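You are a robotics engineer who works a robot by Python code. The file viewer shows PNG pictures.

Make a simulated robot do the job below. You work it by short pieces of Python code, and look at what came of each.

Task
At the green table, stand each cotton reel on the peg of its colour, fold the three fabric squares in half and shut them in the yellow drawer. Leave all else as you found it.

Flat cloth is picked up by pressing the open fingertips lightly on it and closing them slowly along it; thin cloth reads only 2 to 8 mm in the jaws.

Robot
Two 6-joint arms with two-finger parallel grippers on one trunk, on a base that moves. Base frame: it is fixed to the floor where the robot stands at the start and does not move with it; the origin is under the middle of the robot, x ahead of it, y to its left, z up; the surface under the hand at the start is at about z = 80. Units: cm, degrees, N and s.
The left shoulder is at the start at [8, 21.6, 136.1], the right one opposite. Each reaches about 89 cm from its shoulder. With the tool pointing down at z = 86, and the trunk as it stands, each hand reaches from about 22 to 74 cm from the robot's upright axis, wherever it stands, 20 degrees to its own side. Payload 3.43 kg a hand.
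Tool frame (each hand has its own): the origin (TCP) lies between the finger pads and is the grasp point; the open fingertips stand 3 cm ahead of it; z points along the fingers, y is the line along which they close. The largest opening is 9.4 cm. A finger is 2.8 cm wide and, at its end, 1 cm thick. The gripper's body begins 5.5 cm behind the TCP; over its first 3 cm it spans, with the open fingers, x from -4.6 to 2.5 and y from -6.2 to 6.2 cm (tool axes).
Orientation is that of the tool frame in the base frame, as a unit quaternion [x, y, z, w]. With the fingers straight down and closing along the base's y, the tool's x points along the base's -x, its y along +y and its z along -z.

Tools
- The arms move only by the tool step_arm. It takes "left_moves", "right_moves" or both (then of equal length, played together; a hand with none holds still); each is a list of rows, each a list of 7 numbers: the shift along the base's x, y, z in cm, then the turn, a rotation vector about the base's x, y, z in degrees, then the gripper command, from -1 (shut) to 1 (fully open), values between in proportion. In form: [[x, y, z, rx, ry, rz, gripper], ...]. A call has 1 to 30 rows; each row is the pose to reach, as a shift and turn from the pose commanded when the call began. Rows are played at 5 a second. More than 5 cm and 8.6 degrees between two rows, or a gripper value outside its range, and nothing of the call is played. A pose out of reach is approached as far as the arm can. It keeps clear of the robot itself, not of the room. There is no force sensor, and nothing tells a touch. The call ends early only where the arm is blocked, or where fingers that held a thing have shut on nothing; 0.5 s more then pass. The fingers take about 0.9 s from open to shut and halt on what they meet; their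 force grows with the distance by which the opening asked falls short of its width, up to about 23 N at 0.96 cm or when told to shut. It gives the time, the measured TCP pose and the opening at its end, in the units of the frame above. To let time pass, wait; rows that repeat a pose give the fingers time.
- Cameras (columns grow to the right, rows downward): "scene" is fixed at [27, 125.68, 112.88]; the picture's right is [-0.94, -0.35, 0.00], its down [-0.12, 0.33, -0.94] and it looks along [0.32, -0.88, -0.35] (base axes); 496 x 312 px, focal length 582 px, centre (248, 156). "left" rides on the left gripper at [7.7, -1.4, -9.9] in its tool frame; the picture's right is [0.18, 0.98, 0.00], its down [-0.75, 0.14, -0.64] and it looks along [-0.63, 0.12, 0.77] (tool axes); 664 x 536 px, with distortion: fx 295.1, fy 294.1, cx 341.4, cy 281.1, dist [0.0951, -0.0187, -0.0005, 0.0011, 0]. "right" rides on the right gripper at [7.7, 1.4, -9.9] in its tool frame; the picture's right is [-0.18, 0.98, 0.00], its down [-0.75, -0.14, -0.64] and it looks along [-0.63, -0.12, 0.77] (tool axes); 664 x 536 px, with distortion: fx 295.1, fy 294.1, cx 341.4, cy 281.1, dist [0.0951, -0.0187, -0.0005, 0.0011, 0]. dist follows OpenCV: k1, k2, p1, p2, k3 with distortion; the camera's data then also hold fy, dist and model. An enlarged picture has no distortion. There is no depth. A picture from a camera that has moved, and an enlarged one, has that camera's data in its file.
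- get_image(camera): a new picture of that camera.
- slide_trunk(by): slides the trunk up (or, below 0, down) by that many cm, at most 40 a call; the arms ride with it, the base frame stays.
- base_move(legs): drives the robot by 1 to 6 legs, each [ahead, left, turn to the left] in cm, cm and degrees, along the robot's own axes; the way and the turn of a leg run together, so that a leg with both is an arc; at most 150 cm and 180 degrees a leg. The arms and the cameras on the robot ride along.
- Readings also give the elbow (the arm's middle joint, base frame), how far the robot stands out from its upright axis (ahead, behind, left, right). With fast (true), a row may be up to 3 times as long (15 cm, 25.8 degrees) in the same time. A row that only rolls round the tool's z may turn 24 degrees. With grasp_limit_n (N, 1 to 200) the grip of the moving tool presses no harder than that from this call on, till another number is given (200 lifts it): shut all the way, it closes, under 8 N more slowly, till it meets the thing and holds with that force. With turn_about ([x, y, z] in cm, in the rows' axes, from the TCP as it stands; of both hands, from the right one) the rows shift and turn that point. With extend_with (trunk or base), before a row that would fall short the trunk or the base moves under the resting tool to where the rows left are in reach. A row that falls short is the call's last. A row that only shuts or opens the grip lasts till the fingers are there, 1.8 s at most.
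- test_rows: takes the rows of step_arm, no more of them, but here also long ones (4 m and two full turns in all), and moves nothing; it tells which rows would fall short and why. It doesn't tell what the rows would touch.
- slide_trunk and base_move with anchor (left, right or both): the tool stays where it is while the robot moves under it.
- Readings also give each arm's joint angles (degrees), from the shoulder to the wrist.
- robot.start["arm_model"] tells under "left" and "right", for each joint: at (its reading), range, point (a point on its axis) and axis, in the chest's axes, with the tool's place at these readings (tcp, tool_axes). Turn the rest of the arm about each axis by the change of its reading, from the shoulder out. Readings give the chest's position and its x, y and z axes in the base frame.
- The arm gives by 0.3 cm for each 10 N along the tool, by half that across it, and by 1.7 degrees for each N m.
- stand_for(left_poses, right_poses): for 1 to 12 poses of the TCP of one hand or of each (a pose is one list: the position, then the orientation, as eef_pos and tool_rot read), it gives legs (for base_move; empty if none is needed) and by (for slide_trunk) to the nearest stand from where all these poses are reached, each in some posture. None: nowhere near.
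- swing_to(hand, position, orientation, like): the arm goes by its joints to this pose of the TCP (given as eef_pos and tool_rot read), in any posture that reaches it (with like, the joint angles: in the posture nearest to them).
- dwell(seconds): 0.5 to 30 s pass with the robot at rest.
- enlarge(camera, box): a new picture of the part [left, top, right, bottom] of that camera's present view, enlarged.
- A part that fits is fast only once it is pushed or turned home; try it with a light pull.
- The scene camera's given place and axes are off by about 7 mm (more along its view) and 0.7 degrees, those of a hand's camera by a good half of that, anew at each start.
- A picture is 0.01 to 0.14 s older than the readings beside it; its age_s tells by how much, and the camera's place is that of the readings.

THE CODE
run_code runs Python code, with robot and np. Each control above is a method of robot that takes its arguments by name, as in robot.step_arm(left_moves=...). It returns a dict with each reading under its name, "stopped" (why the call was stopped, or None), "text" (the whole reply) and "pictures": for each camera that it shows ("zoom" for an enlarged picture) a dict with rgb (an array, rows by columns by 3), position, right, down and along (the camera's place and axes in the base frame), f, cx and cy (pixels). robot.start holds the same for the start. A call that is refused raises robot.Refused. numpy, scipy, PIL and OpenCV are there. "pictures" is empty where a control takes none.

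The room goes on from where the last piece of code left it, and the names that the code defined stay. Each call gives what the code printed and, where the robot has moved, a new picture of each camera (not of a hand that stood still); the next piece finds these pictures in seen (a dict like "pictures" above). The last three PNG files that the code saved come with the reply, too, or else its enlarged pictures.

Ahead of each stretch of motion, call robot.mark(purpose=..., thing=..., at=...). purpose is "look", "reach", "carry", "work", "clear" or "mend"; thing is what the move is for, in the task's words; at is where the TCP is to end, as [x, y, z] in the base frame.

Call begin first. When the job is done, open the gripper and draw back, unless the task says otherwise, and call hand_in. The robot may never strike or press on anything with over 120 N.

Request:
begin()

```text
The code runs in /workdir/runs/start0.
time_s: 0.0
left_eef_pos: [30.74, 40.41, 83.89]
left_tool_rot: [0.0, 1.0, 0.0, 0.001]
left_width: 9.41
left_joint angles: [39.7, -9.2, 0.0, 114.3, 0.0, -105.1, -39.7]
left_elbow: [6.4, 20.2, 99.7]
right_eef_pos: [45.51, 7.03, 92.51]
right_tool_rot: [0.0, 1.0, 0.0, 0.0]
right_width: 9.41
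right_joint angles: [-37.3, 21.3, 0.0, 92.5, 0.0, -113.8, 37.3]
right_elbow: [21.2, -11.5, 103.6]
trunk travel left (down, up): [-69.2, 14.8]
robot x, y, heading: [-0.03, -0.29, -0.3]
stands out: [51.0, 33.0, 47.0, 31.0]
chest position: [0.02, 0.01, 136.04]
chest axes: [[1.0, 0.0, -0.0002], [0.0, 1.0, -0.0001], [0.0002, 0.0001, 1.0]]
at 0 s; pictures: scene, right, left
```

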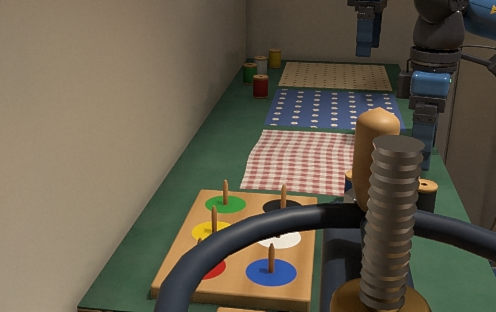

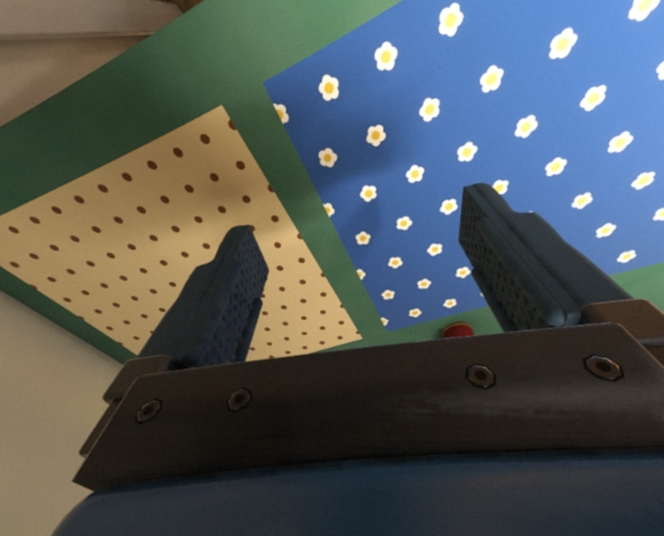

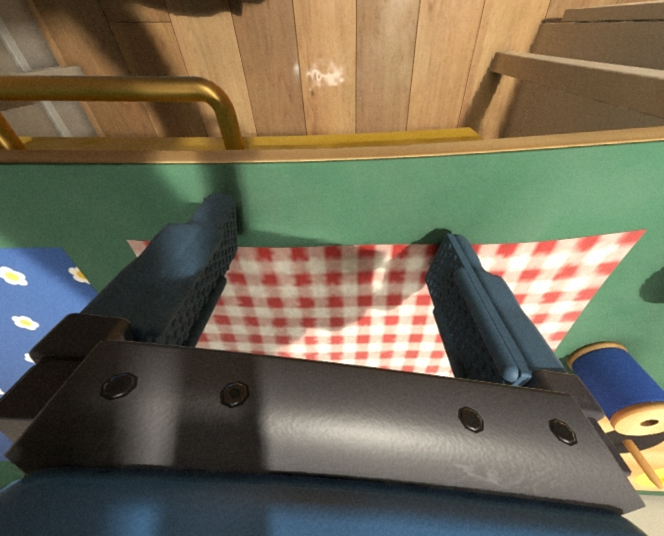

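```python
import json
s=robot.start
print({k:v for k,v in s.items() if k not in('pictures','text')})
for k,p in s['pictures'].items():
    print(k,{a:b for a,b in p.items() if a!='rgb'})
r=robot.enlarge(camera='scene',box=[220,30,420,150])
r=robot.enlarge(camera='scene',box=[140,160,340,312])
r=robot.enlarge(camera='scene',box=[320,120,496,240])
```

```text
{'stopped': None, 'time_s': 0.0, 'left_eef_pos': [30.74, 40.41, 83.89], 'left_tool_rot': [0.0, 1.0, 0.0, 0.001], 'left_width': 9.41, 'left_joint angles': [39.7, -9.2, 0.0, 114.3, 0.0, -105.1, -39.7], 'left_elbow': [6.4, 20.2, 99.7], 'right_eef_pos': [45.51, 7.03, 92.51], 'right_tool_rot': [0.0, 1.0, 0.0, 0.0], 'right_width': 9.41, 'right_joint angles': [-37.3, 21.3, 0.0, 92.5, 0.0, -113.8, 37.3], 'right_elbow': [21.2, -11.5, 103.6], 'trunk travel left (down, up)': [-69.2, 14.8], 'robot x, y, heading': [-0.03, -0.29, -0.3], 'stands out': [51.0, 33.0, 47.0, 31.0], 'chest position': [0.02, 0.01, 136.04], 'chest axes': [[1.0, 0.0, -0.0002], [0.0, 1.0, -0.0001], [0.0002, 0.0001, 1.0]], 'arm_model': {'left': {'at': [39.66, -9.18, 0.0, 114.34, 0.02, -105.08, -39.68], 'range': [[-107.0, 107.0], [-66.0, 124.0], [0.0, 0.0], [2.0, 147.0], [-164.0, 164.0], [-115.0, 115.0], [-172.0, 172.0]], 'point': [[7.98, 21.55, 10.21], [7.98, 21.55, 0.02], [6.64, 20.45, -10.71], [6.35, 20.2, -36.35], [14.64, 27.07, -37.26], [30.69, 40.38, -31.6], [30.7, 40.38, -38.6]], 'axis': [[-0.0002, -0.0001, 1.0], [0.6382, -0.7698, 0.0], [0.0, 0.0, 0.0], [0.6382, -0.7698, 0.0], [-0.743, -0.616, -0.2618], [0.6382, -0.7699, 0.0004], [-0.0015, -0.0008, 1.0]], 'slides': [False, False, False, False, False, False, False], 'tcp': [30.72, 40.39, -52.1], 'tool_axes': [[-1.0, 0.0003, -0.0015], [0.0003, 1.0, 0.0008], [0.0015, 0.0008, -1.0]]}, 'right': {'at': [-37.33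, 21.26, 0.0, 92.52, -0.02, -113.76, 37.3], 'range': [[-107.0, 107.0], [-66.0, 124.0], [0.0, 0.0], [2.0, 147.0], [-164.0, 164.0], [-115.0, 115.0], [-172.0, 172.0]], 'point': [[7.98, -21.58, 10.21], [7.98, -21.57, 0.02], [11.11, -19.18, -10.11], [21.17, -11.51, -32.41], [29.75, -4.97, -31.7], [45.46, 7.02, -22.99], [45.47, 7.02, -29.99]], 'axis': [[0.0002, 0.0001, -1.0], [0.6064, -0.7951, 0.0], [0.0, 0.0, 0.0], [0.6064, -0.7951, 0.0], [0.7275, 0.5549, 0.4034], [0.6063, -0.7952, 0.0003], [0.0007, 0.0001, -1.0]], 'slides': [False, False, False, False, False, False, False], 'tcp': [45.48, 7.02, -43.49], 'tool_axes': [[-1.0, -0.0004, -0.0007], [-0.0004, 1.0, 0.0001], [0.0007, 0.0001, -1.0]]}}}
scene {'position': array([ 27.  , 125.68, 112.88]), 'right': array([-0.9386, -0.3451,  0.    ]), 'down': array([-0.1224,  0.3329, -0.935 ]), 'along': array([ 0.3227, -0.8775, -0.3547]), 'f': 582.2, 'cx': 248.0, 'cy': 156.0, 'age_s': 0.09}
right {'position': array([ 37.8 ,   8.54, 102.43]), 'right': array([0.183 , 0.9831, 0.001 ]), 'down': array([ 0.7534, -0.141 ,  0.6422]), 'along': array([ 0.6316, -0.1168, -0.7666]), 'f': 295.1, 'cx': 341.4, 'cy': 281.1, 'fy': 294.1, 'dist': array([ 0.0951, -0.0187, -0.0005,  0.0011,  0.    ]), 'model': 'radial', 'age_s': 0.041}
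left {'position': array([22.99, 38.95, 93.89]), 'right': array([-0.1843,  0.9829,  0.0014]), 'down': array([0.7528, 0.1402, 0.6432]), 'along': array([ 0.632 ,  0.1195, -0.7657]), 'f': 295.1, 'cx': 341.4, 'cy': 281.1, 'fy': 294.1, 'dist': array([ 0.0951, -0.0187, -0.0005,  0.0011,  0.    ]), 'model': 'radial', 'age_s': 0.032}
at 0 s; pictures: 002_zoom.png, 003_zoom.png, 004_zoom.png
```

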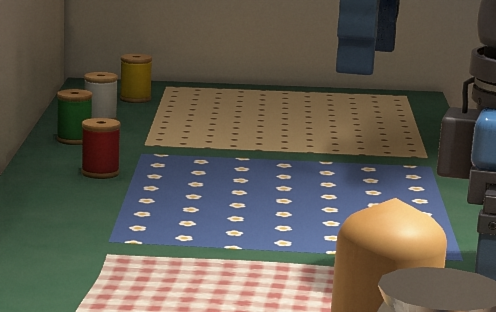

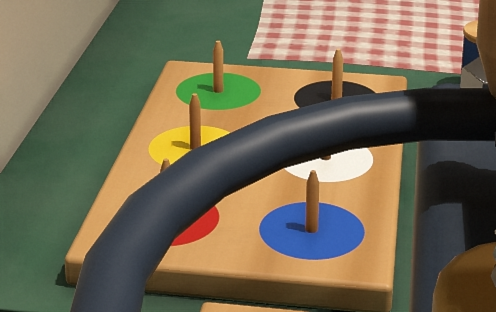

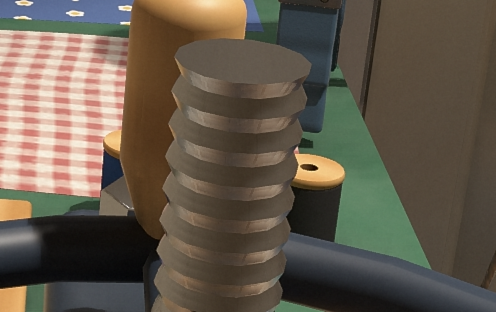

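```python
import cv2
from PIL import Image
from scipy.spatial.transform import Rotation as Rot
np.set_printoptions(precision=2,suppress=True,linewidth=160)
def ray(p,u,v):
    if 'dist' in p and p['dist'] is not None and np.any(p['dist']):
        K=np.array([[p['f'],0,p['cx']],[0,p.get('fy',p['f']),p['cy']],[0,0,1.]])
        x,y=cv2.undistortPointsIter(np.array([[[u,v]]],float),K,np.array(p['dist'],float),None,None,(3,100,1e-9))[0,0] if hasattr(cv2,'undistortPointsIter') else cv2.undistortPoints(np.array([[[u,v]]],float),K,np.array(p['dist'],float))[0,0]
    else:
        x=(u-p['cx'])/p['f']; y=(v-p['cy'])/p.get('fy',p['f'])
    d=np.array(p['along'])+x*np.array(p['right'])+y*np.array(p['down'])
    return np.array(p['position'],float),d/np.linalg.norm(d)
def hit(p,u,v,z=80,ax=2):
    o,d=ray(p,u,v); return o+d*(z-o[ax])/d[ax]
def proj(p,P):
    P=np.atleast_2d(np.array(P,float))-np.array(p['position'])
    X=P@np.array(p['right']);Y=P@np.array(p['down']);Z=P@np.array(p['along'])
    x=X/Z;y=Y/Z
    if 'dist' in p and p['dist'] is not None:
        k1,k2,p1,p2,k3=p['dist']; r2=x*x+y*y; f=1+k1*r2+k2*r2**2+k3*r2**3
        x,y=x*f+2*p1*x*y+p2*(r2+2*x*x), y*f+p1*(r2+2*y*y)+2*p2*x*y
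    return np.c_[p['cx']+p['f']*x,p['cy']+p.get('fy',p['f'])*y]
def tri(obs):
    A=np.zeros((3,3));b=np.zeros(3)
    rs=[ray(*o) for o in obs]
    for o,d in rs:
        M=np.eye(3)-np.outer(d,d);A+=M;b+=M@o
    P=np.linalg.solve(A,b)
    return P,[round(float(np.linalg.norm(np.cross(P-o,d))),2) for o,d in rs]
def ortho(p,x0,x1,y0,y1,z=80,s=10,name=None,grid=5):
    # picture: up = +x, left = +y
    xs=np.arange(x1,x0,-1/s);ys=np.arange(y1,y0,-1/s)
    X,Y=np.meshgrid(xs,ys,indexing='ij')
    P=np.c_[X.ravel(),Y.ravel(),np.full(X.size,z)]
    uv=proj(p,P)
    d=P-np.array(p['position']);Z=d@np.array(p['along'])
    rr=np.hypot(d@np.array(p['right']),d@np.array(p['down']))/np.maximum(Z,1e-6)
    uv[(Z<=0)|(rr>1.6)]=-10
    im=cv2.remap(np.ascontiguousarray(p['rgb']).astype(np.uint8),uv[:,0].reshape(X.shape).astype(np.float32),uv[:,1].reshape(X.shape).astype(np.float32),cv2.INTER_CUBIC)
    if grid:
        ov=im.copy()
        for x in np.arange(np.ceil(x0/grid)*grid,x1,grid):
            r=int(round((x1-x)*s));cv2.line(ov,(0,r),(im.shape[1],r),(255,255,255),1)
        for y in np.arange(np.ceil(y0/grid)*grid,y1,grid):
            c=int(round((y1-y)*s));cv2.line(ov,(c,0),(c,im.shape[0]),(255,255,255),1)
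        im=cv2.addWeighted(im,.75,ov,.25,0)
        for x in np.arange(np.ceil(x0/grid)*grid,x1,grid):
            r=int(round((x1-x)*s));cv2.putText(im,f'{x:g}',(2,r-2),0,.4,(0,255,255),1)
        for y in np.arange(np.ceil(y0/grid)*grid,y1,grid):
            c=int(round((y1-y)*s));cv2.putText(im,f'{y:g}',(c+2,12),0,.4,(0,255,255),1)
    if name: Image.fromarray(im).save(name)
    return im
S0=robot.start['pictures']
ortho(S0['scene'],15,85,-45,100,s=8,name='o_scene.png')
ortho(S0['left'],10,70,0,80,s=12,name='o_left.png')
ortho(S0['right'],15,85,-45,40,s=12,name='o_right.png')
```

```text
at 0 s; pictures: o_scene.png, o_left.png, o_right.png
```

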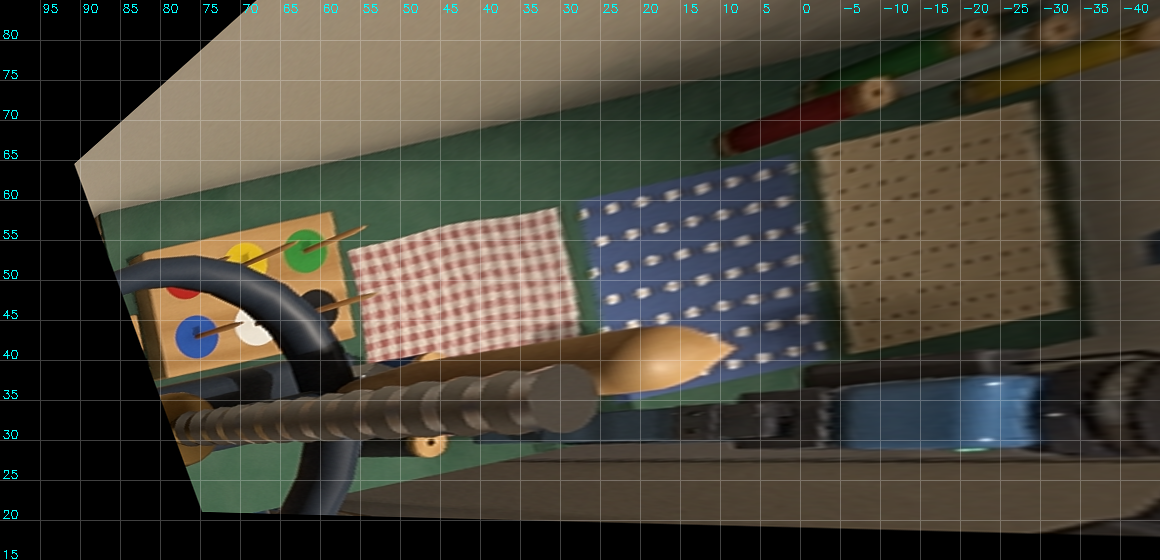

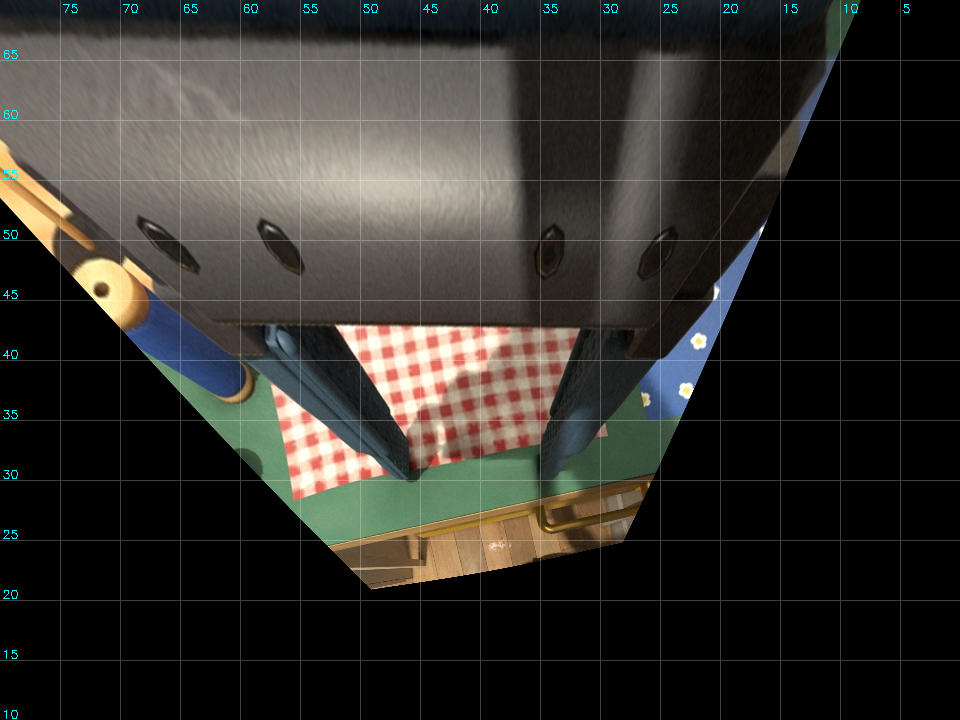

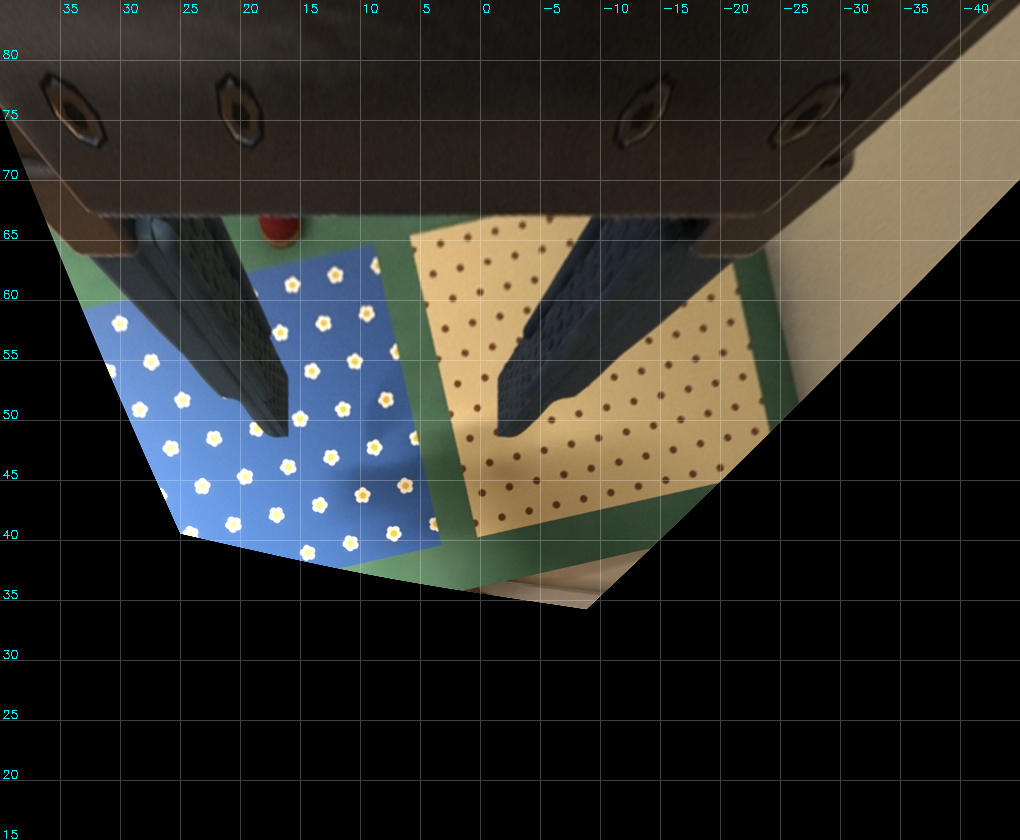

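```python
Z1=robot.enlarge(camera='left',box=[0,0,332,268])['pictures']['zoom']
Z2=robot.enlarge(camera='left',box=[332,0,664,268])['pictures']['zoom']
Z3=robot.enlarge(camera='right',box=[0,0,400,400])['pictures']['zoom']
print({a:b for a,b in Z1.items() if a!='rgb'},Z1['rgb'].shape)
```

```text
{'position': array([22.99, 38.95, 93.89]), 'right': array([-0.18,  0.98,  0.  ]), 'down': array([0.75, 0.14, 0.64]), 'along': array([ 0.63,  0.12, -0.77]), 'f': 626.5, 'cx': 676.8, 'cy': 561.7, 'age_s': 0.032} (536, 664, 3)
at 0 s; pictures: 005_zoom.png, 006_zoom.png, 007_zoom.png
```

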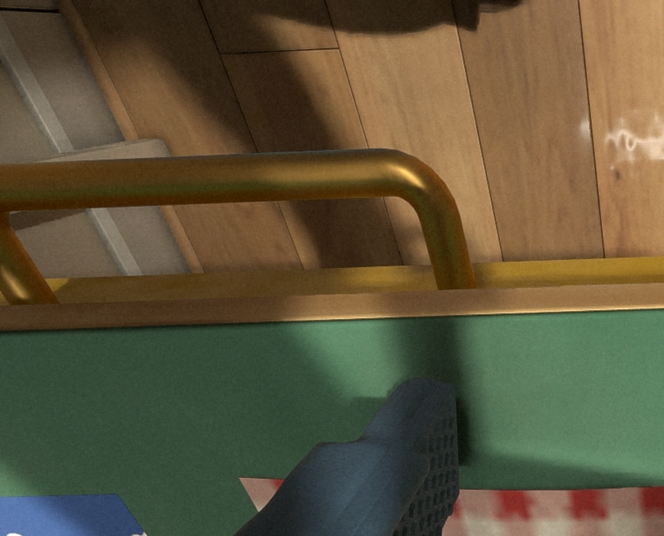

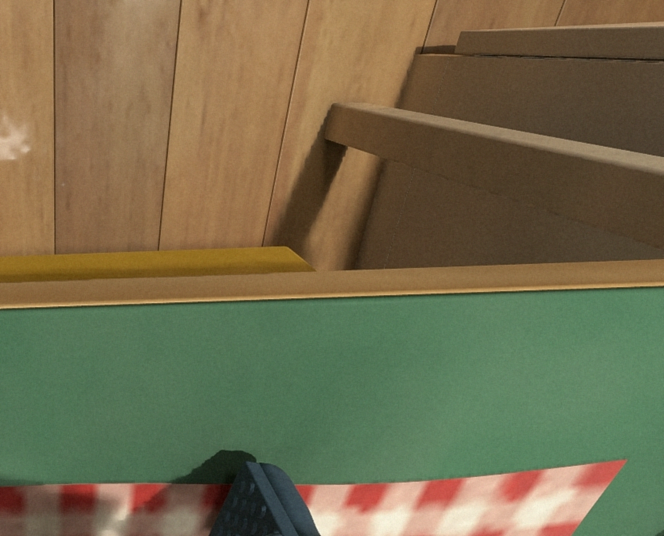

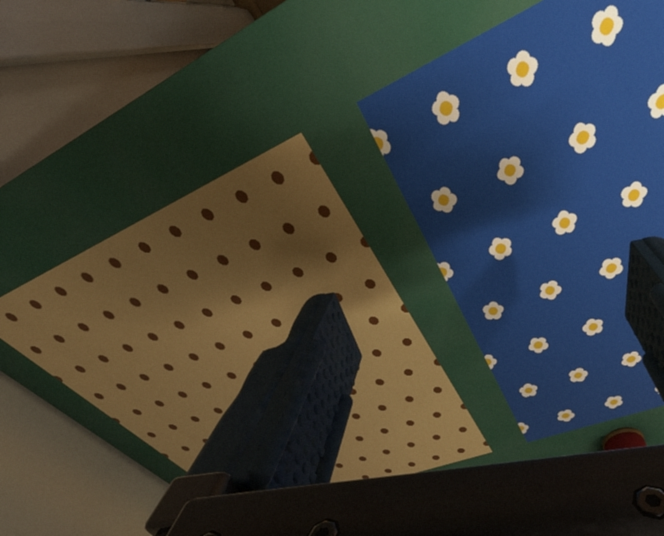

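```python
a=hit(Z1,0,333);b=hit(Z2,664,287);c=hit(Z3,0,188);d=hit(Z3,285,0)
print('edge',a,b,c,d)
for p,q in((a,b),(c,d),(c,b)): print(np.degrees(np.arctan2(p[0]-q[0],q[1]-p[1])))
TH=np.radians(12.6)
U=np.array([np.cos(TH),np.sin(TH),0]);V=np.array([-np.sin(TH),np.cos(TH),0]);W=np.array([0,0,1.])
RT=np.c_[U,V,W]
def T(P): return np.array(P,float)@RT      # base -> table
def B(Q): return np.array(Q,float)@RT.T    # table -> base
print('edge T',T(a),T(b),T(c),T(d))
print('floor: leg',T(hit(Z2,327,140,0)),'cab',T(hit(Z2,418,52,0)),T(hit(Z2,357,268,0)),'skirt',T(hit(Z1,205,272,0)),T(hit(Z1,60,0,0)),'leg R',T(hit(Z1,168,155,0)))
print('cloth dots',T(hit(Z3,302,133)),T(hit(Z3,492,453)),T(hit(Z3,0,296)))
print('cloth blue',T(hit(Z3,358,102)),T(hit(Z3,528,440)),T(hit(Z1,118,494)))
print('cloth red',T(hit(Z1,240,478)),T(hit(Z2,628,460)))
for z in (77,75,73,70):
    print(z,'drawer corner',T(hit(Z2,288,247,z)),'handle',T(hit(Z1,410,175,z)),T(hit(Z1,455,288,z)),T(hit(Z1,35,300,z)))
print('wall/table',T(hit(Z3,0,372)),T(hit(Z3,165,483)))
```

```text
edge [30.7  25.18 80.  ] [24.5  53.03 80.  ] [ 39.82 -16.01  80.  ] [35.78  1.65 80.  ]
12.547818441730392
12.888817594151224
12.51141241326138
edge T [35.45 17.87 80.  ] [35.48 46.4  80.  ] [ 35.37 -24.32  80.  ] [35.28 -6.19 80.  ]
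floor: leg [42.25 70.52  0.  ] cab [33.99 78.76  0.  ] [57.56 78.87  0.  ] skirt [ 54.13 -34.16   0.  ] [ 25.53 -35.52   0.  ] leg R [ 40.29 -31.62   0.  ]
cloth dots [39.43 -8.5  80.  ] [65.28 -8.56 80.  ] [ 39.38 -30.92  80.  ]
cloth blue [39.41 -5.37 80.  ] [64.89 -5.26 80.  ] [39.72 17.89 80.  ]
cloth red [39.35 21.36 80.  ] [39.76 48.11 80.  ]
77 drawer corner [35.17 39.39 77.  ] handle [33.19 26.75 77.  ] [35.71 27.14 77.  ] [35.63 16.14 77.  ]
75 drawer corner [35.67 40.15 75.  ] handle [33.46 26.02 75.  ] [36.28 26.45 75.  ] [36.18 14.15 75.  ]
73 drawer corner [36.17 40.9  73.  ] handle [33.73 25.28 73.  ] [36.84 25.75 73.  ] [36.74 12.15 73.  ]
70 drawer corner [36.93 42.04 70.  ] handle [34.13 24.17 70.  ] [37.69 24.71 70.  ] [37.57  9.16 70.  ]
wall/table [ 43.25 -37.29  80.  ] [ 57.56 -37.37  80.  ]
at 0 s; pictures: none, as the robot has not moved
```

```python
ZS1=robot.enlarge(camera='scene',box=[230,35,310,105])['pictures']['zoom']
ZS2=robot.enlarge(camera='scene',box=[300,150,496,312])['pictures']['zoom']
ZL3=robot.enlarge(camera='left',box=[500,250,664,500])['pictures']['zoom']
```

```text
at 0 s; pictures: 008_zoom.png, 009_zoom.png, 010_zoom.png
```

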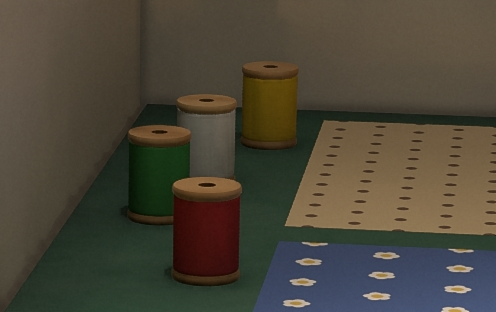

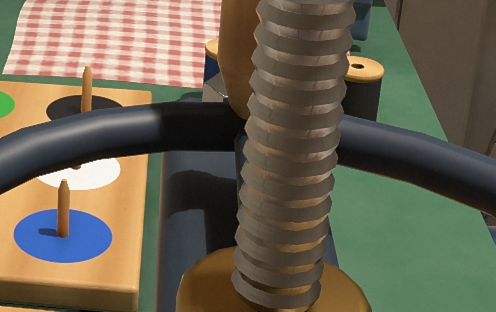

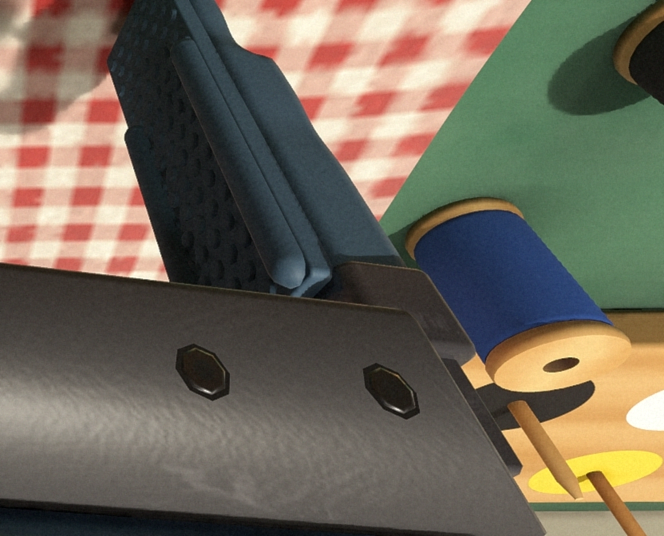

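```python
from scipy.optimize import least_squares
def adj(p,x):
    q=dict(p);R=Rot.from_rotvec(np.radians(x[3:6])).as_matrix()
    q['position']=np.array(p['position'])+x[:3]
    for k in('right','down','along'): q[k]=R@np.array(p[k])
    return q
sc=S0['scene']
def z1(u,v): return (220+u/2.48,30+v/2.48)
def z2(u,v): return (140+u/2.48,160+(v)/2.48+ (152-312/2.48)/2)
ZA=robot.enlarge(camera='scene',box=[220,30,420,150])['pictures']['zoom']
ZB=robot.enlarge(camera='scene',box=[140,160,340,312])['pictures']['zoom']
ZC=robot.enlarge(camera='scene',box=[320,120,496,240])['pictures']['zoom']
for Z in (ZA,ZB,ZC,ZS1,ZS2): print(Z['f'],Z['cx'],Z['cy'],Z['rgb'].shape)
cor=[(ZA,(145,147),(65.28,-8.56,80)),(ZA,(427,157),(39.43,-8.5,80)),(ZA,(142,154),(64.89,-5.26,80)),(ZA,(437,168),(39.41,-5.37,80))]
def res(x):
    r=[]
    for Z,uv,P in cor: r+=list((proj(adj(Z,x),B(P))[0]-uv)/1.5)
    r+=list(x[:3]/0.5)+list(x[3:]/0.5)
    return r
xs=least_squares(res,np.zeros(6)).x;print(xs,np.array(res(xs)))
A,Bz,C,S1,S2=[adj(Z,xs) for Z in (ZA,ZB,ZC,ZS1,ZS2)]
print('cloth',[T(hit(A,*uv)) for uv in((167,87),(409,96),(109,242),(106,255))],T(hit(Bz,248,58)))
for n,uvb,uvt in(('red',(206,274),(206,185)),('green',(159,215),(159,132)),('yellow',(269,143),(270,66))):
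    b=hit(S1,*uvb);o,d=ray(S1,*uvt);t=np.dot((b-o)[:2],d[:2])/np.dot(d[:2],d[:2]);print(n,T(b),T(o+t*d))
print('white',T(hit(S1,206,100,85.3)))
print('black',T(hit(C,310,167,85.3)))
print('blue L',T(hit(ZL3,561,364,85.3)),T(hit(ZL3,465,235,80)))
for z in (81.5,82): print([T(hit(Bz,*uv,z)) for uv in((218,91),(338,97),(195,149),(326,159),(165,215),(312,231))])
print('table corners',T(hit(S1,146,104)),T(hit(adj(sc,xs),78,308)))
```

```text
1443.9 69.4 319.7 (312, 496, 3)
1195.0 264.4 -8.2 (312, 496, 3)
1513.7 -148.8 93.6 (312, 496, 3)
2594.9 149.9 539.3 (312, 496, 3)
1121.3 18.4 11.6 (312, 496, 3)
[-0.1   1.45  0.08  0.52  0.43  0.43] [-3.27 -0.64  3.96  0.45 -0.69  1.05 -0.3  -0.63 -0.19  2.91  0.16  1.03  0.85  0.87]
cloth [array([ 64.8 , -33.73,  80.  ]), array([ 39.62, -33.33,  80.  ]), array([64.92, 19.22, 80.  ]), array([64.79, 22.15, 80.  ])] [65.   46.99 80.  ]
red [67.77  0.65 80.  ] [67.82  0.66 84.27]
green [ 71.48 -10.08  80.  ] [ 71.5  -10.08  84.29]
yellow [ 67.53 -27.42  80.  ] [ 67.56 -27.41  84.4 ]
white [ 69.52 -13.39  85.3 ]
black [42.21 54.16 85.3 ]
blue L [49.14 49.62 85.3 ] [50.77 51.14 80.  ]
[array([65.55, 55.15, 81.5 ]), array([58.41, 54.9 , 81.5 ]), array([65.53, 62.31, 81.5 ]), array([58.43, 62.36, 81.5 ]), array([65.7 , 69.01, 81.5 ]), array([58.46, 69.38, 81.5 ])]
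[array([65.36, 56.15, 82.  ]), array([58.34, 55.9 , 82.  ]), array([65.35, 63.2 , 82.  ]), array([58.36, 63.25, 82.  ]), array([65.52, 69.8 , 82.  ]), array([58.38, 70.16, 82.  ])]
table corners [ 75.96 -36.86  80.  ] [75.82 75.62 80.  ]
at 0 s; pictures: 011_zoom.png, 012_zoom.png, 013_zoom.png
```

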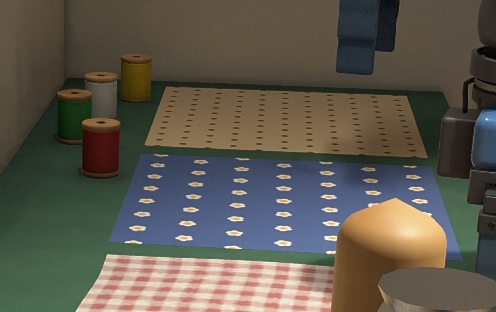

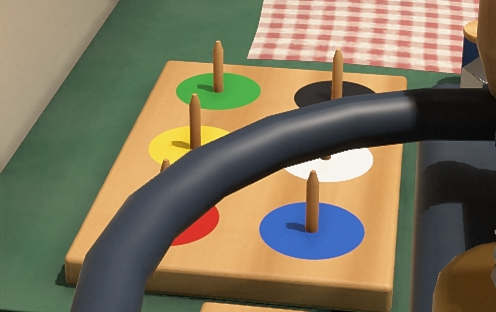

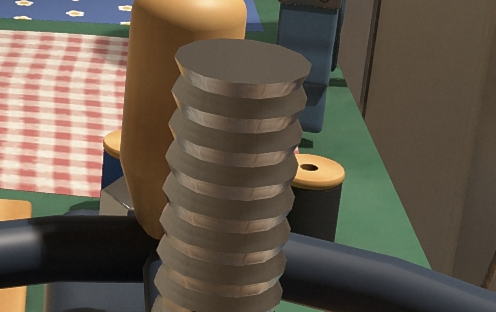

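```python
AM=robot.start['arm_model']
last={k:v for k,v in robot.start.items() if k!='pictures'}
R0=np.diag([-1.,1,-1])
def ori(yaw,tilt=0,side=0):
    # yaw in the table frame (0 = facing the wall), tilt: fingers lean forward, side: fingers lean to the hand's left
    return Rot.from_euler('z',np.degrees(TH)+yaw,degrees=True)*Rot.from_euler('y',-tilt,degrees=True)*Rot.from_euler('x',side,degrees=True)*Rot.from_matrix(R0)
JI=[0,1,3,4,5,6]
def fk(h,q,chest=None):
    m=AM[h];R=np.eye(3);t=np.zeros(3);pts=[]
    for j in JI:
        p=np.array(m['point'][j]);a=np.array(m['axis'][j]);a=a/np.linalg.norm(a)
        pts.append(R@p+t)
        Rj=Rot.from_rotvec(a*np.radians(q[j]-m['at'][j])).as_matrix()
        t=R@(p-Rj@p)+t;R=R@Rj
    P=R@np.array(m['tcp'])+t;Rt=R@np.array(m['tool_axes']).T
    cp,cR=chest if chest is not None else (np.array(last['chest position']),np.array(last['chest axes']).T)
    return cR@P+cp,cR@Rt,[cR@p+cp for p in pts]
def ik(h,P,R,q0=None,chest=None):
    m=AM[h];q0=np.array(last[h+'_joint angles'] if q0 is None else q0,float)
    lo=np.array([m['range'][j][0] for j in JI]);hi=np.array([m['range'][j][1] for j in JI])
    def full(x): q=np.zeros(7);q[JI]=x;return q
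    def f(x):
        p,r,_=fk(h,full(x),chest)
        return np.r_[p-P,Rot.from_matrix(r@R.as_matrix().T).as_rotvec()*20]
    s=least_squares(f,np.clip(q0[JI],lo+.01,hi-.01),bounds=(lo,hi))
    return full(s.x),float(np.linalg.norm(s.fun))
def chest_at(u,v,hd,z):  # table frame, heading relative to the table
    return B([u,v,z]),Rot.from_euler('z',np.degrees(TH)+hd,degrees=True).as_matrix()
ch=chest_at(8,2,-12.6,128)
for n,p,yaw,tilt in(('yellow',(67.5,-27.4,84),-40,20),('yellow',(67.5,-27.4,84),-25,20),('green',(71.5,-10,84),0,20),('white',(70,-17,84),-10,20),('red peg',(65.4,69.5,86),45,20),('red peg',(65.4,69.5,93),45,20),('black',(42,54,84),45,20),('blue',(50.5,51,84),45,20),('mid',(55,20,94),0,20)):
    q,e=ik('left',B(p),ori(yaw,tilt),chest=ch);print(n,q,round(e,2),'elbow',T(fk('left',q,ch)[2][2]))
# probe the room that the robot's own body takes
for d in ([-10,-35,0],[-15,-40,0],[-20,-40,0]):
    r=robot.test_rows(left_moves=[[0,0,8,0,0,0,1],[d[0],d[1],8,0,0,0,1]]);print(d,r['text'])
```

```text
yellow [-34.1   46.5    0.    45.64  -2.39 -72.29   7.02] 0.0 elbow [ 40.28   0.3  105.76]
yellow [-35.76  47.91   0.    42.94  -8.16 -72.55  24.55] 0.0 elbow [ 40.02  -0.66 106.48]
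green [-22.82  31.86   0.    72.07 -11.43 -87.47  34.26] 0.0 elbow [38.65  8.38 99.2 ]
white [-28.43  36.59   0.    63.86 -10.21 -83.25  30.69] 0.0 elbow [ 39.04   5.16 101.13]
red peg [ 59.88  41.89   0.    57.86   0.79 -79.78  -2.29] 0.0 elbow [ 38.78  41.1  103.52]
red peg [ 59.87  44.03   0.    66.56   0.77 -90.62  -2.14] 0.0 elbow [ 39.39  41.76 104.54]
black [ 71.8   -1.88   0.   119.75   4.86 -98.42 -12.67] 0.0 elbow [21.78 23.45 91.68]
blue [ 57.26   2.53   0.   114.76  -0.12 -97.31   0.29] 0.0 elbow [24.27 25.02 91.98]
mid [   9.91   -1.85    0.    139.07   -1.03 -115.      2.05] 0.93 elbow [23.03 21.18 91.68]
[-10, -35, 0] left hand would fall short: row 1, 2 (row 1: joint 5 at its end (1 is at the shoulder); short by 2.5 cm and 0.0 degrees; the last pose is in reach with the trunk moved by 5.0 cm; with extend_with the robot looks for a place from which the rows are in reach)
[-15, -40, 0] left hand would fall short: row 1, 2 (row 1: joint 5 at its end (1 is at the shoulder); short by 2.5 cm and 0.0 degrees; no clear posture reaches the last pose from here; it does with the base -10.0 cm ahead and 0.0 to the left and the trunk moved by 15.0; it does with the tool turned by [-21.0, 21.0, 0.0] degrees about the base axes; with extend_with the robot looks for a place from which the rows are in reach)
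[-20, -40, 0] left hand would fall short: row 1, 2 (row 1: joint 5 at its end (1 is at the shoulder); short by 2.5 cm and 0.0 degrees; no clear posture reaches the last pose from here; it does with the base -10.0 cm ahead and 0.0 to the left and the trunk moved by 15.0; with extend_with the robot looks for a place from which the rows are in reach)
at 0 s; pictures: scene
```

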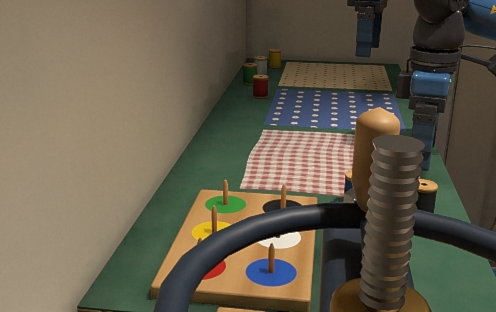

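```python
def cur(h): return np.array(last[h+'_eef_pos'],float),Rot.from_quat(last[h+'_tool_rot'])
def row(h,P,R,g):
    p,r=cur(h);return [*(np.array(P)-p),*np.degrees((R*r.inv()).as_rotvec()),g]
def tst(h,poses):
    r=robot.test_rows(**{h+'_moves':[row(h,*x) for x in poses]});return r['text'][:330]
for x in (26,24,22,20,18,16):
    print(x,tst('left',[([30,30,80],ori(-12.6),1),([x,10,76],ori(-12.6),1)]))
for x in (22,18,14,10):
    print('y90',x,tst('left',[([30,30,80],ori(-12.6-45),0),([x,12,76],ori(-12.6-90),0)]))
```

```text
26 every row is in reach
24 every row is in reach
22 every row is in reach
20 every row is in reach
18 left hand would fall short: row 2 (row 2: the arm would meet the robot's body; short by 3.1 cm and 0.0 degrees; no clear posture reaches the last pose from here; it does with the base -7.1 cm ahead and 7.1 to the left; it does with the tool turned by [-11.0, 11.0, 0.0] degrees about the base axes; with extend_with the robot look
16 left hand would fall short: row 2 (row 2: the arm would meet the robot's body; short by 5.4 cm and 0.0 degrees; no clear posture reaches the last pose from here; it does with the base -7.1 cm ahead and 7.1 to the left; it does with the tool turned by [-30.0, 0.0, 0.0] degrees about the base axes; with extend_with the robot looks
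y90 22 every row is in reach
y90 18 every row is in reach
y90 14 left hand would fall short: row 2 (row 2: the arm would meet the robot's body; short by 1.4 cm and 3.0 degrees; no clear posture reaches the last pose from here; it does with the base -7.1 cm ahead and 7.1 to the left; with extend_with the robot looks for a place from which the rows are in reach)
y90 10 left hand would fall short: row 2 (row 2: the arm would meet the robot's body; short by 3.4 cm and 6.0 degrees; no clear posture reaches the last pose from here; it does with the base -7.1 cm ahead and 7.1 to the left; with extend_with the robot looks for a place from which the rows are in reach)
at 0 s; pictures: scene
```

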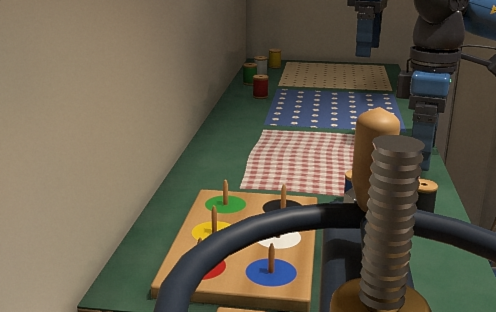

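```python
cmd={h:cur(h) for h in('left','right')}
grip={'left':1.,'right':1.}
LOG=[]
def G(w): return float(np.clip(2*w/9.4-1,-1,1))
def upd(r,resync=False):
    global last
    last.update({k:v for k,v in r.items() if k!='pictures'})
    if resync or r.get('stopped'):
        for h in cmd: cmd[h]=cur(h)
    for k,p in (r.get('pictures') or {}).items():
        if k in('left','right'): p['tcp']=cur(k);LOG.append((k,p))
def state():
    for h in('left','right'):
        p,r=cur(h);print(h,'T',T(p),'w',last[h+'_width'],'off cmd',T(p-cmd[h][0]),np.round(np.degrees((r*cmd[h][1].inv()).magnitude()),2),'q',last[h+'_joint angles'])
    print('t',last['time_s'],'chest T',T(last['chest position']),'stopped',last['stopped'])
def plan(wl=None,wr=None,step=4.0,astep=7.5,blend=5.0,ease=1.5,endstep=None):
    # way points: (position in the table frame, orientation, opening in cm or None)
    hs=[(h,w) for h,w in(('left',wl),('right',wr)) if w]
    n=len(hs[0][1]);X=[]
    for h,w in hs:
        p0,r0=cmd[h];g=grip[h];x=[np.r_[0,0,0,0,0,0,g]]
        for P,R,o in w:
            if o is not None:g=G(o)
            x.append(np.r_[B(P)-p0,np.degrees((R*r0.inv()).as_rotvec()),g])
        X.append(np.array(x))
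    X=np.hstack(X);k=len(hs)
    def L(d): return max(max(np.linalg.norm(d[7*i:7*i+3])/step,np.linalg.norm(d[7*i+3:7*i+6])/astep,abs(d[7*i+6])/0.5) for i in range(k))
    bl=np.broadcast_to(blend,(max(n-1,1),))
    pts=[X[0]]
    for i in range(1,n):
        a,b,c=X[i-1],X[i],X[i+1]
        fa=min(.5 if i>1 else .9,bl[i-1]/step/max(L(b-a),1e-6));fc=min(.5 if i<n-1 else .9,bl[i-1]/step/max(L(c-b),1e-6))
        p,q=b+(a-b)*fa,b+(c-b)*fc
        pts+=[(1-t)**2*p+2*t*(1-t)*b+t*t*q for t in np.linspace(0,1,13)]
    pts.append(X[-1]);pts=np.array(pts)
    s=np.r_[0,np.cumsum([L(d)+1e-9 for d in np.diff(pts,axis=0)])];S=s[-1]
    e=min(ease,S*.6+1e-6);ss=np.linspace(0,S,800)
    vel=np.minimum(1,np.sqrt((np.minimum(ss,S-ss)+.01)/e*1.5))
    tt=np.r_[0,np.cumsum(np.diff(ss)/((vel[1:]+vel[:-1])/2))]
    N=max(1,int(np.ceil(tt[-1])));si=np.interp(np.linspace(0,tt[-1],N+1)[1:],tt,ss)
    rows=np.array([np.interp(si,s,pts[:,j]) for j in range(7*k)]).T
    return {h+'_moves':rows[:,7*i:7*i+7].round(3).tolist() for i,(h,w) in enumerate(hs)}
def play(mv,**kw):
    r=robot.step_arm(**mv,**kw)
    for k,rows in mv.items():
        h=k.split('_')[0];x=np.array(rows[-1]);cmd[h]=(cmd[h][0]+x[:3],Rot.from_rotvec(np.radians(x[3:6]))*cmd[h][1]);grip[h]=x[6]
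    upd(r)
    if r.get('stopped') or 'short' in r['text']: print('!!',r['text'])
    return r
def go(wl=None,wr=None,kw={},**pk):
    mv=plan(wl,wr,**pk);n=len(list(mv.values())[0])
    assert n<=30,n
    t=robot.test_rows(**mv)['text']
    assert 'every row is in reach' in t,t
    return play(mv,**kw)
def mark(p,thing,Q): robot.mark(purpose=p,thing=thing,at=[round(float(x),1) for x in B(Q)])
TILT=25
print(T(cur('left')[0]),T(cur('right')[0]))
mark('reach','black cotton reel',(29.5,46.5,92))
r=go([((36.5,36,89),ori(-3,9),None),((29.5,46.5,92),ori(45,TILT),6)],
     [((42,-7,92.5),ori(-10,7),None),((26,-22,92),ori(0,TILT),None)])
state();print(r['text'])
```

```text
[38.81 32.73 83.89] [45.95 -3.07 92.51]
Traceback (most recent call last):
  File "code9", line 61, in <module>
    r=go([((36.5,36,89),ori(-3,9),None),((29.5,46.5,92),ori(45,TILT),6)],
  File "code9", line 55, in go
    assert 'every row is in reach' in t,t
           ^^^^^^^^^^^^^^^^^^^^^^^^^^^^
AssertionError: left hand would fall short: row 4, 5, 6, 7, 8, 9, 10, 11 (row 4: the arm would meet the robot's body; short by 0.6 cm and 2.0 degrees; the last pose is in reach with the trunk moved by -5.0 cm; with extend_with the robot looks for a place from which the rows are in reach)
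at 0 s; pictures: scene
```

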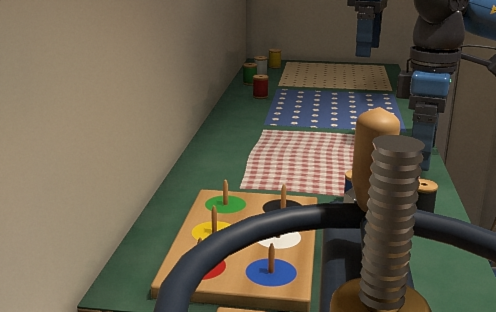

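```python
mark('reach','black cotton reel',(39,50.5,93))
r=go([((39.5,37,90),ori(-2,9),None),((39,50.5,93),ori(45,TILT),6)],
     [((42,-7,92.5),ori(-10,7),None),((28,-22,92),ori(0,TILT),None)])
state();print(r['text'])
```

```text
left T [38.98 50.52 92.98] w 6.19 off cmd [-0.02  0.02 -0.02] 0.38 q [63.5, -1.7, 0.0, 120.1, 2.4, -93.7, -5.5]
right T [ 28.04 -21.98  92.04] w 9.41 off cmd [0.04 0.02 0.04] 0.26 q [-15.4, -29.5, 0.0, 140.6, -1.1, -86.3, 2.6]
t 2.7 chest T [  0.02   0.02 136.04] stopped None
time_s: 2.7
left_eef_pos: [27.02, 57.81, 92.98]
left_tool_rot: [-0.468, 0.857, 0.105, 0.188]
left_width: 6.19
left_joint angles: [63.5, -1.7, 0.0, 120.1, 2.4, -93.7, -5.5]
left_elbow: [9.2, 23.9, 99.7]
right_eef_pos: [32.16, -15.33, 92.04]
right_tool_rot: [-0.107, 0.971, 0.024, 0.213]
right_width: 9.41
right_joint angles: [-15.4, -29.5, 0.0, 140.6, -1.1, -86.3, 2.6]
right_elbow: [-6.1, -25.4, 102.7]
left joints allow a turn about the tool's z of: [160.0, -170.0]
right joints allow a turn about the tool's z of: [170.0, -170.0]
trunk travel left (down, up): [-69.2, 14.8]
robot x, y, heading: [-0.03, -0.29, -0.3]
stands out: [36.0, 33.0, 62.0, 32.0]
chest position: [0.02, 0.02, 136.04]
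chest axes: [[1.0, 0.0, -0.0002], [0.0, 1.0, -0.0001], [0.0002, 0.0001, 1.0]]
at 3 s; pictures: scene, right, left
```

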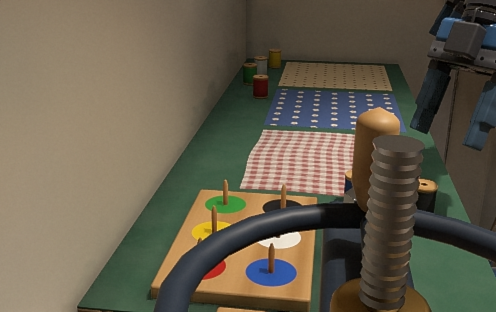

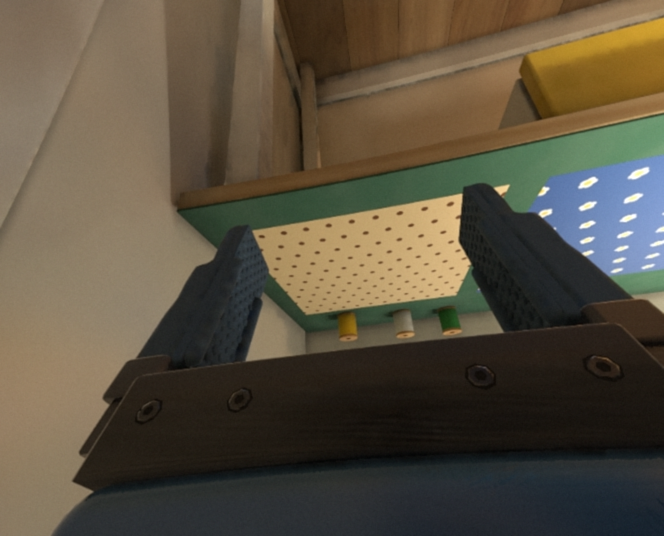

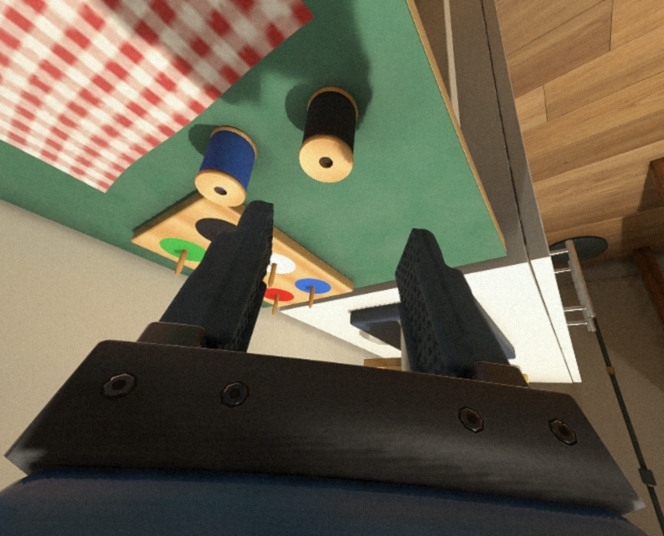

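```python
def zoom(cam,box):
    p=robot.enlarge(camera=cam,box=box)['pictures']['zoom']
    if cam!='scene': p['tcp']=cur(cam)
    return p
L1=seen['left'];R1=seen['right']
L1a=zoom('left',[180,60,380,220]);L1b=zoom('left',[120,170,370,330]);L1c=zoom('left',[330,230,600,400])
```

```text
at 3 s; pictures: 034_zoom.png, 035_zoom.png, 036_zoom.png
```

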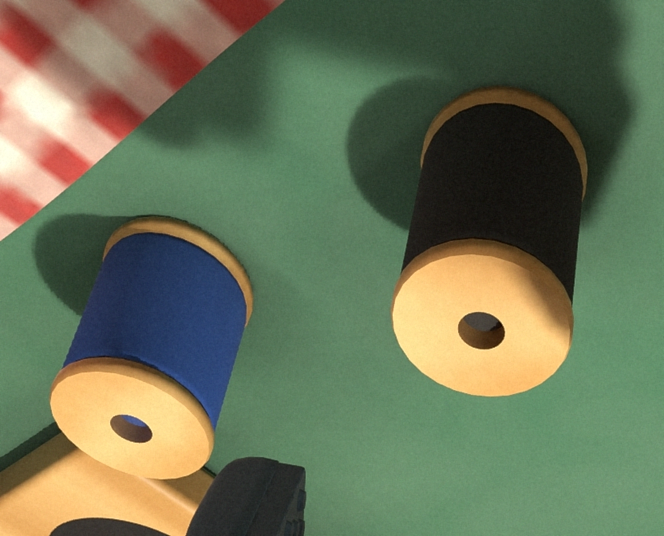

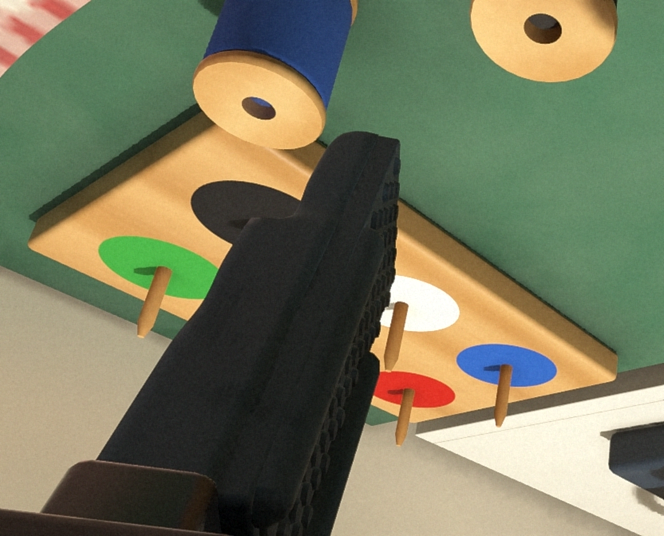

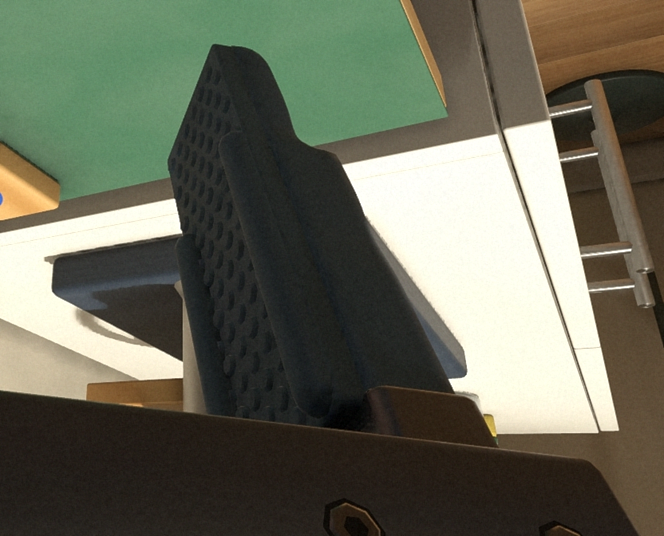

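```python
print('blue top',*[T(tri([(L1a,131,428),(ZL3,561,364)])[0])],tri([(L1a,131,428),(ZL3,561,364)])[1])
P,e=tri([(L1a,481,330),(C,310,167)]);print('black top',T(P),e)
for z in(84.2,84.4,84.6): print(z,T(hit(L1a,481,330,z)),T(hit(L1a,131,428,z)),np.linalg.norm(hit(L1a,392,315,z)-hit(L1a,572,322,z)),np.linalg.norm(hit(L1a,458,330,z)-hit(L1a,505,330,z)))
for n,a,b in(('green base',(163,270),(218,91)),('green tip',(141,336),(218,41)),('blue base',(506,367),(312,231)),('blue tip',(499,425),(312,171)),('red tip',(399,444),(165,159))):
    P,e=tri([(L1b,*a),(Bz,*b)]);print(n,T(P),e)
print('gingham corner',T(hit(L1,312,17)),T(hit(L1,105,192)))
print('table corner',T(hit(L1c,447,116)), T(hit(L1b,370,425)))
for z in(80,82,84,86): print(z,'cab',T(hit(L1c,500,134,z)),T(hit(L1b,416,434,z)),'press foot',T(hit(L1c,55,260,z)),T(hit(L1c,465,378,z)))
ortho(L1,30,80,30,110,s=12,name='o_left.png');
R1a=zoom('right',[230,170,500,350]);R1b=zoom('right',[464,0,664,170])
```

```text
blue top [48.11 48.74 85.73] [0.06, 0.06]
black top [41.71 51.52 84.15] [0.01, 0.01]
84.2 [41.67 51.49 84.2 ] [49.91 49.59 84.2 ] 3.323410520504811 0.883267960297758
84.4 [41.54 51.36 84.4 ] [49.67 49.48 84.4 ] 3.277915509957171 0.8711766808960104
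84.6 [41.41 51.22 84.6 ] [49.42 49.37 84.6 ] 3.2324204994095402 0.8590854014942604
green base [65.68 54.97 81.61] [0.21, 0.21]
green tip [65.62 54.97 84.85] [0.19, 0.19]
blue base [58.52 69.6  81.75] [0.13, 0.13]
blue tip [58.55 69.6  84.96] [0.08, 0.08]
red tip [65.59 69.43 84.98] [0.13, 0.13]
gingham corner [39.4  46.86 80.  ] [65.24 46.46 80.  ]
table corner [35.24 75.98 80.  ] [76.91 75.84 80.  ]
80 cab [33.51 78.76 80.  ] [75.16 78.61 80.  ] press foot [62.23 84.62 80.  ] [ 43.01 131.23  80.  ]
82 cab [33.35 74.81 82.  ] [70.58 74.67 82.  ] press foot [59.02 80.04 82.  ] [ 41.85 121.7   82.  ]
84 cab [33.2  70.86 84.  ] [65.99 70.74 84.  ] press foot [55.82 75.47 84.  ] [ 40.68 112.17  84.  ]
86 cab [33.04 66.91 86.  ] [61.41 66.8  86.  ] press foot [52.61 70.89 86.  ] [ 39.52 102.64  86.  ]
at 3 s; pictures: o_left.png
```

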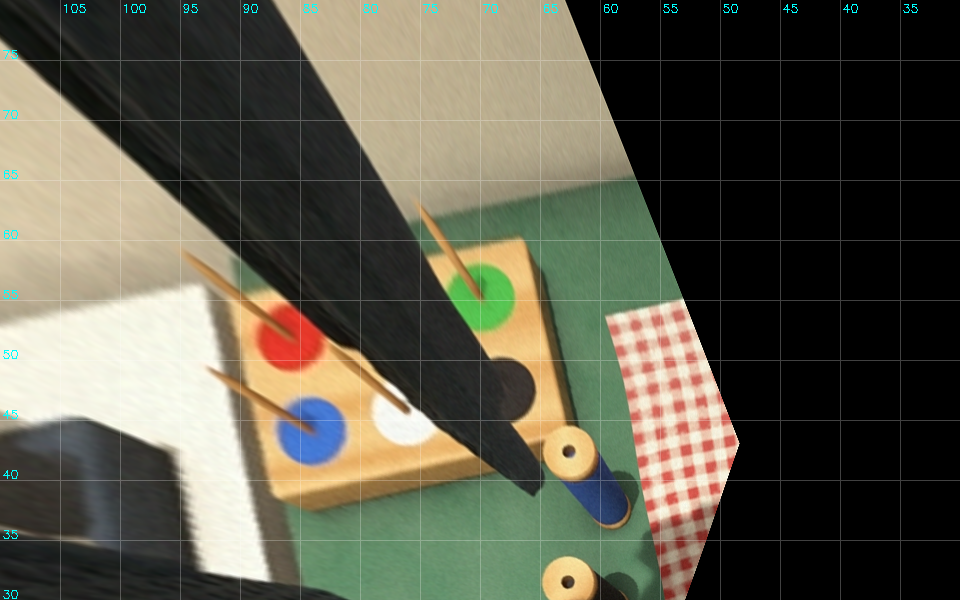

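```python
Fa=zoom('left',[80,340,280,440]);Fb=zoom('left',[430,380,610,470]);Fc=zoom('left',[200,180,470,320])
```

```text
at 3 s; pictures: 039_zoom.png, 040_zoom.png, 041_zoom.png
```

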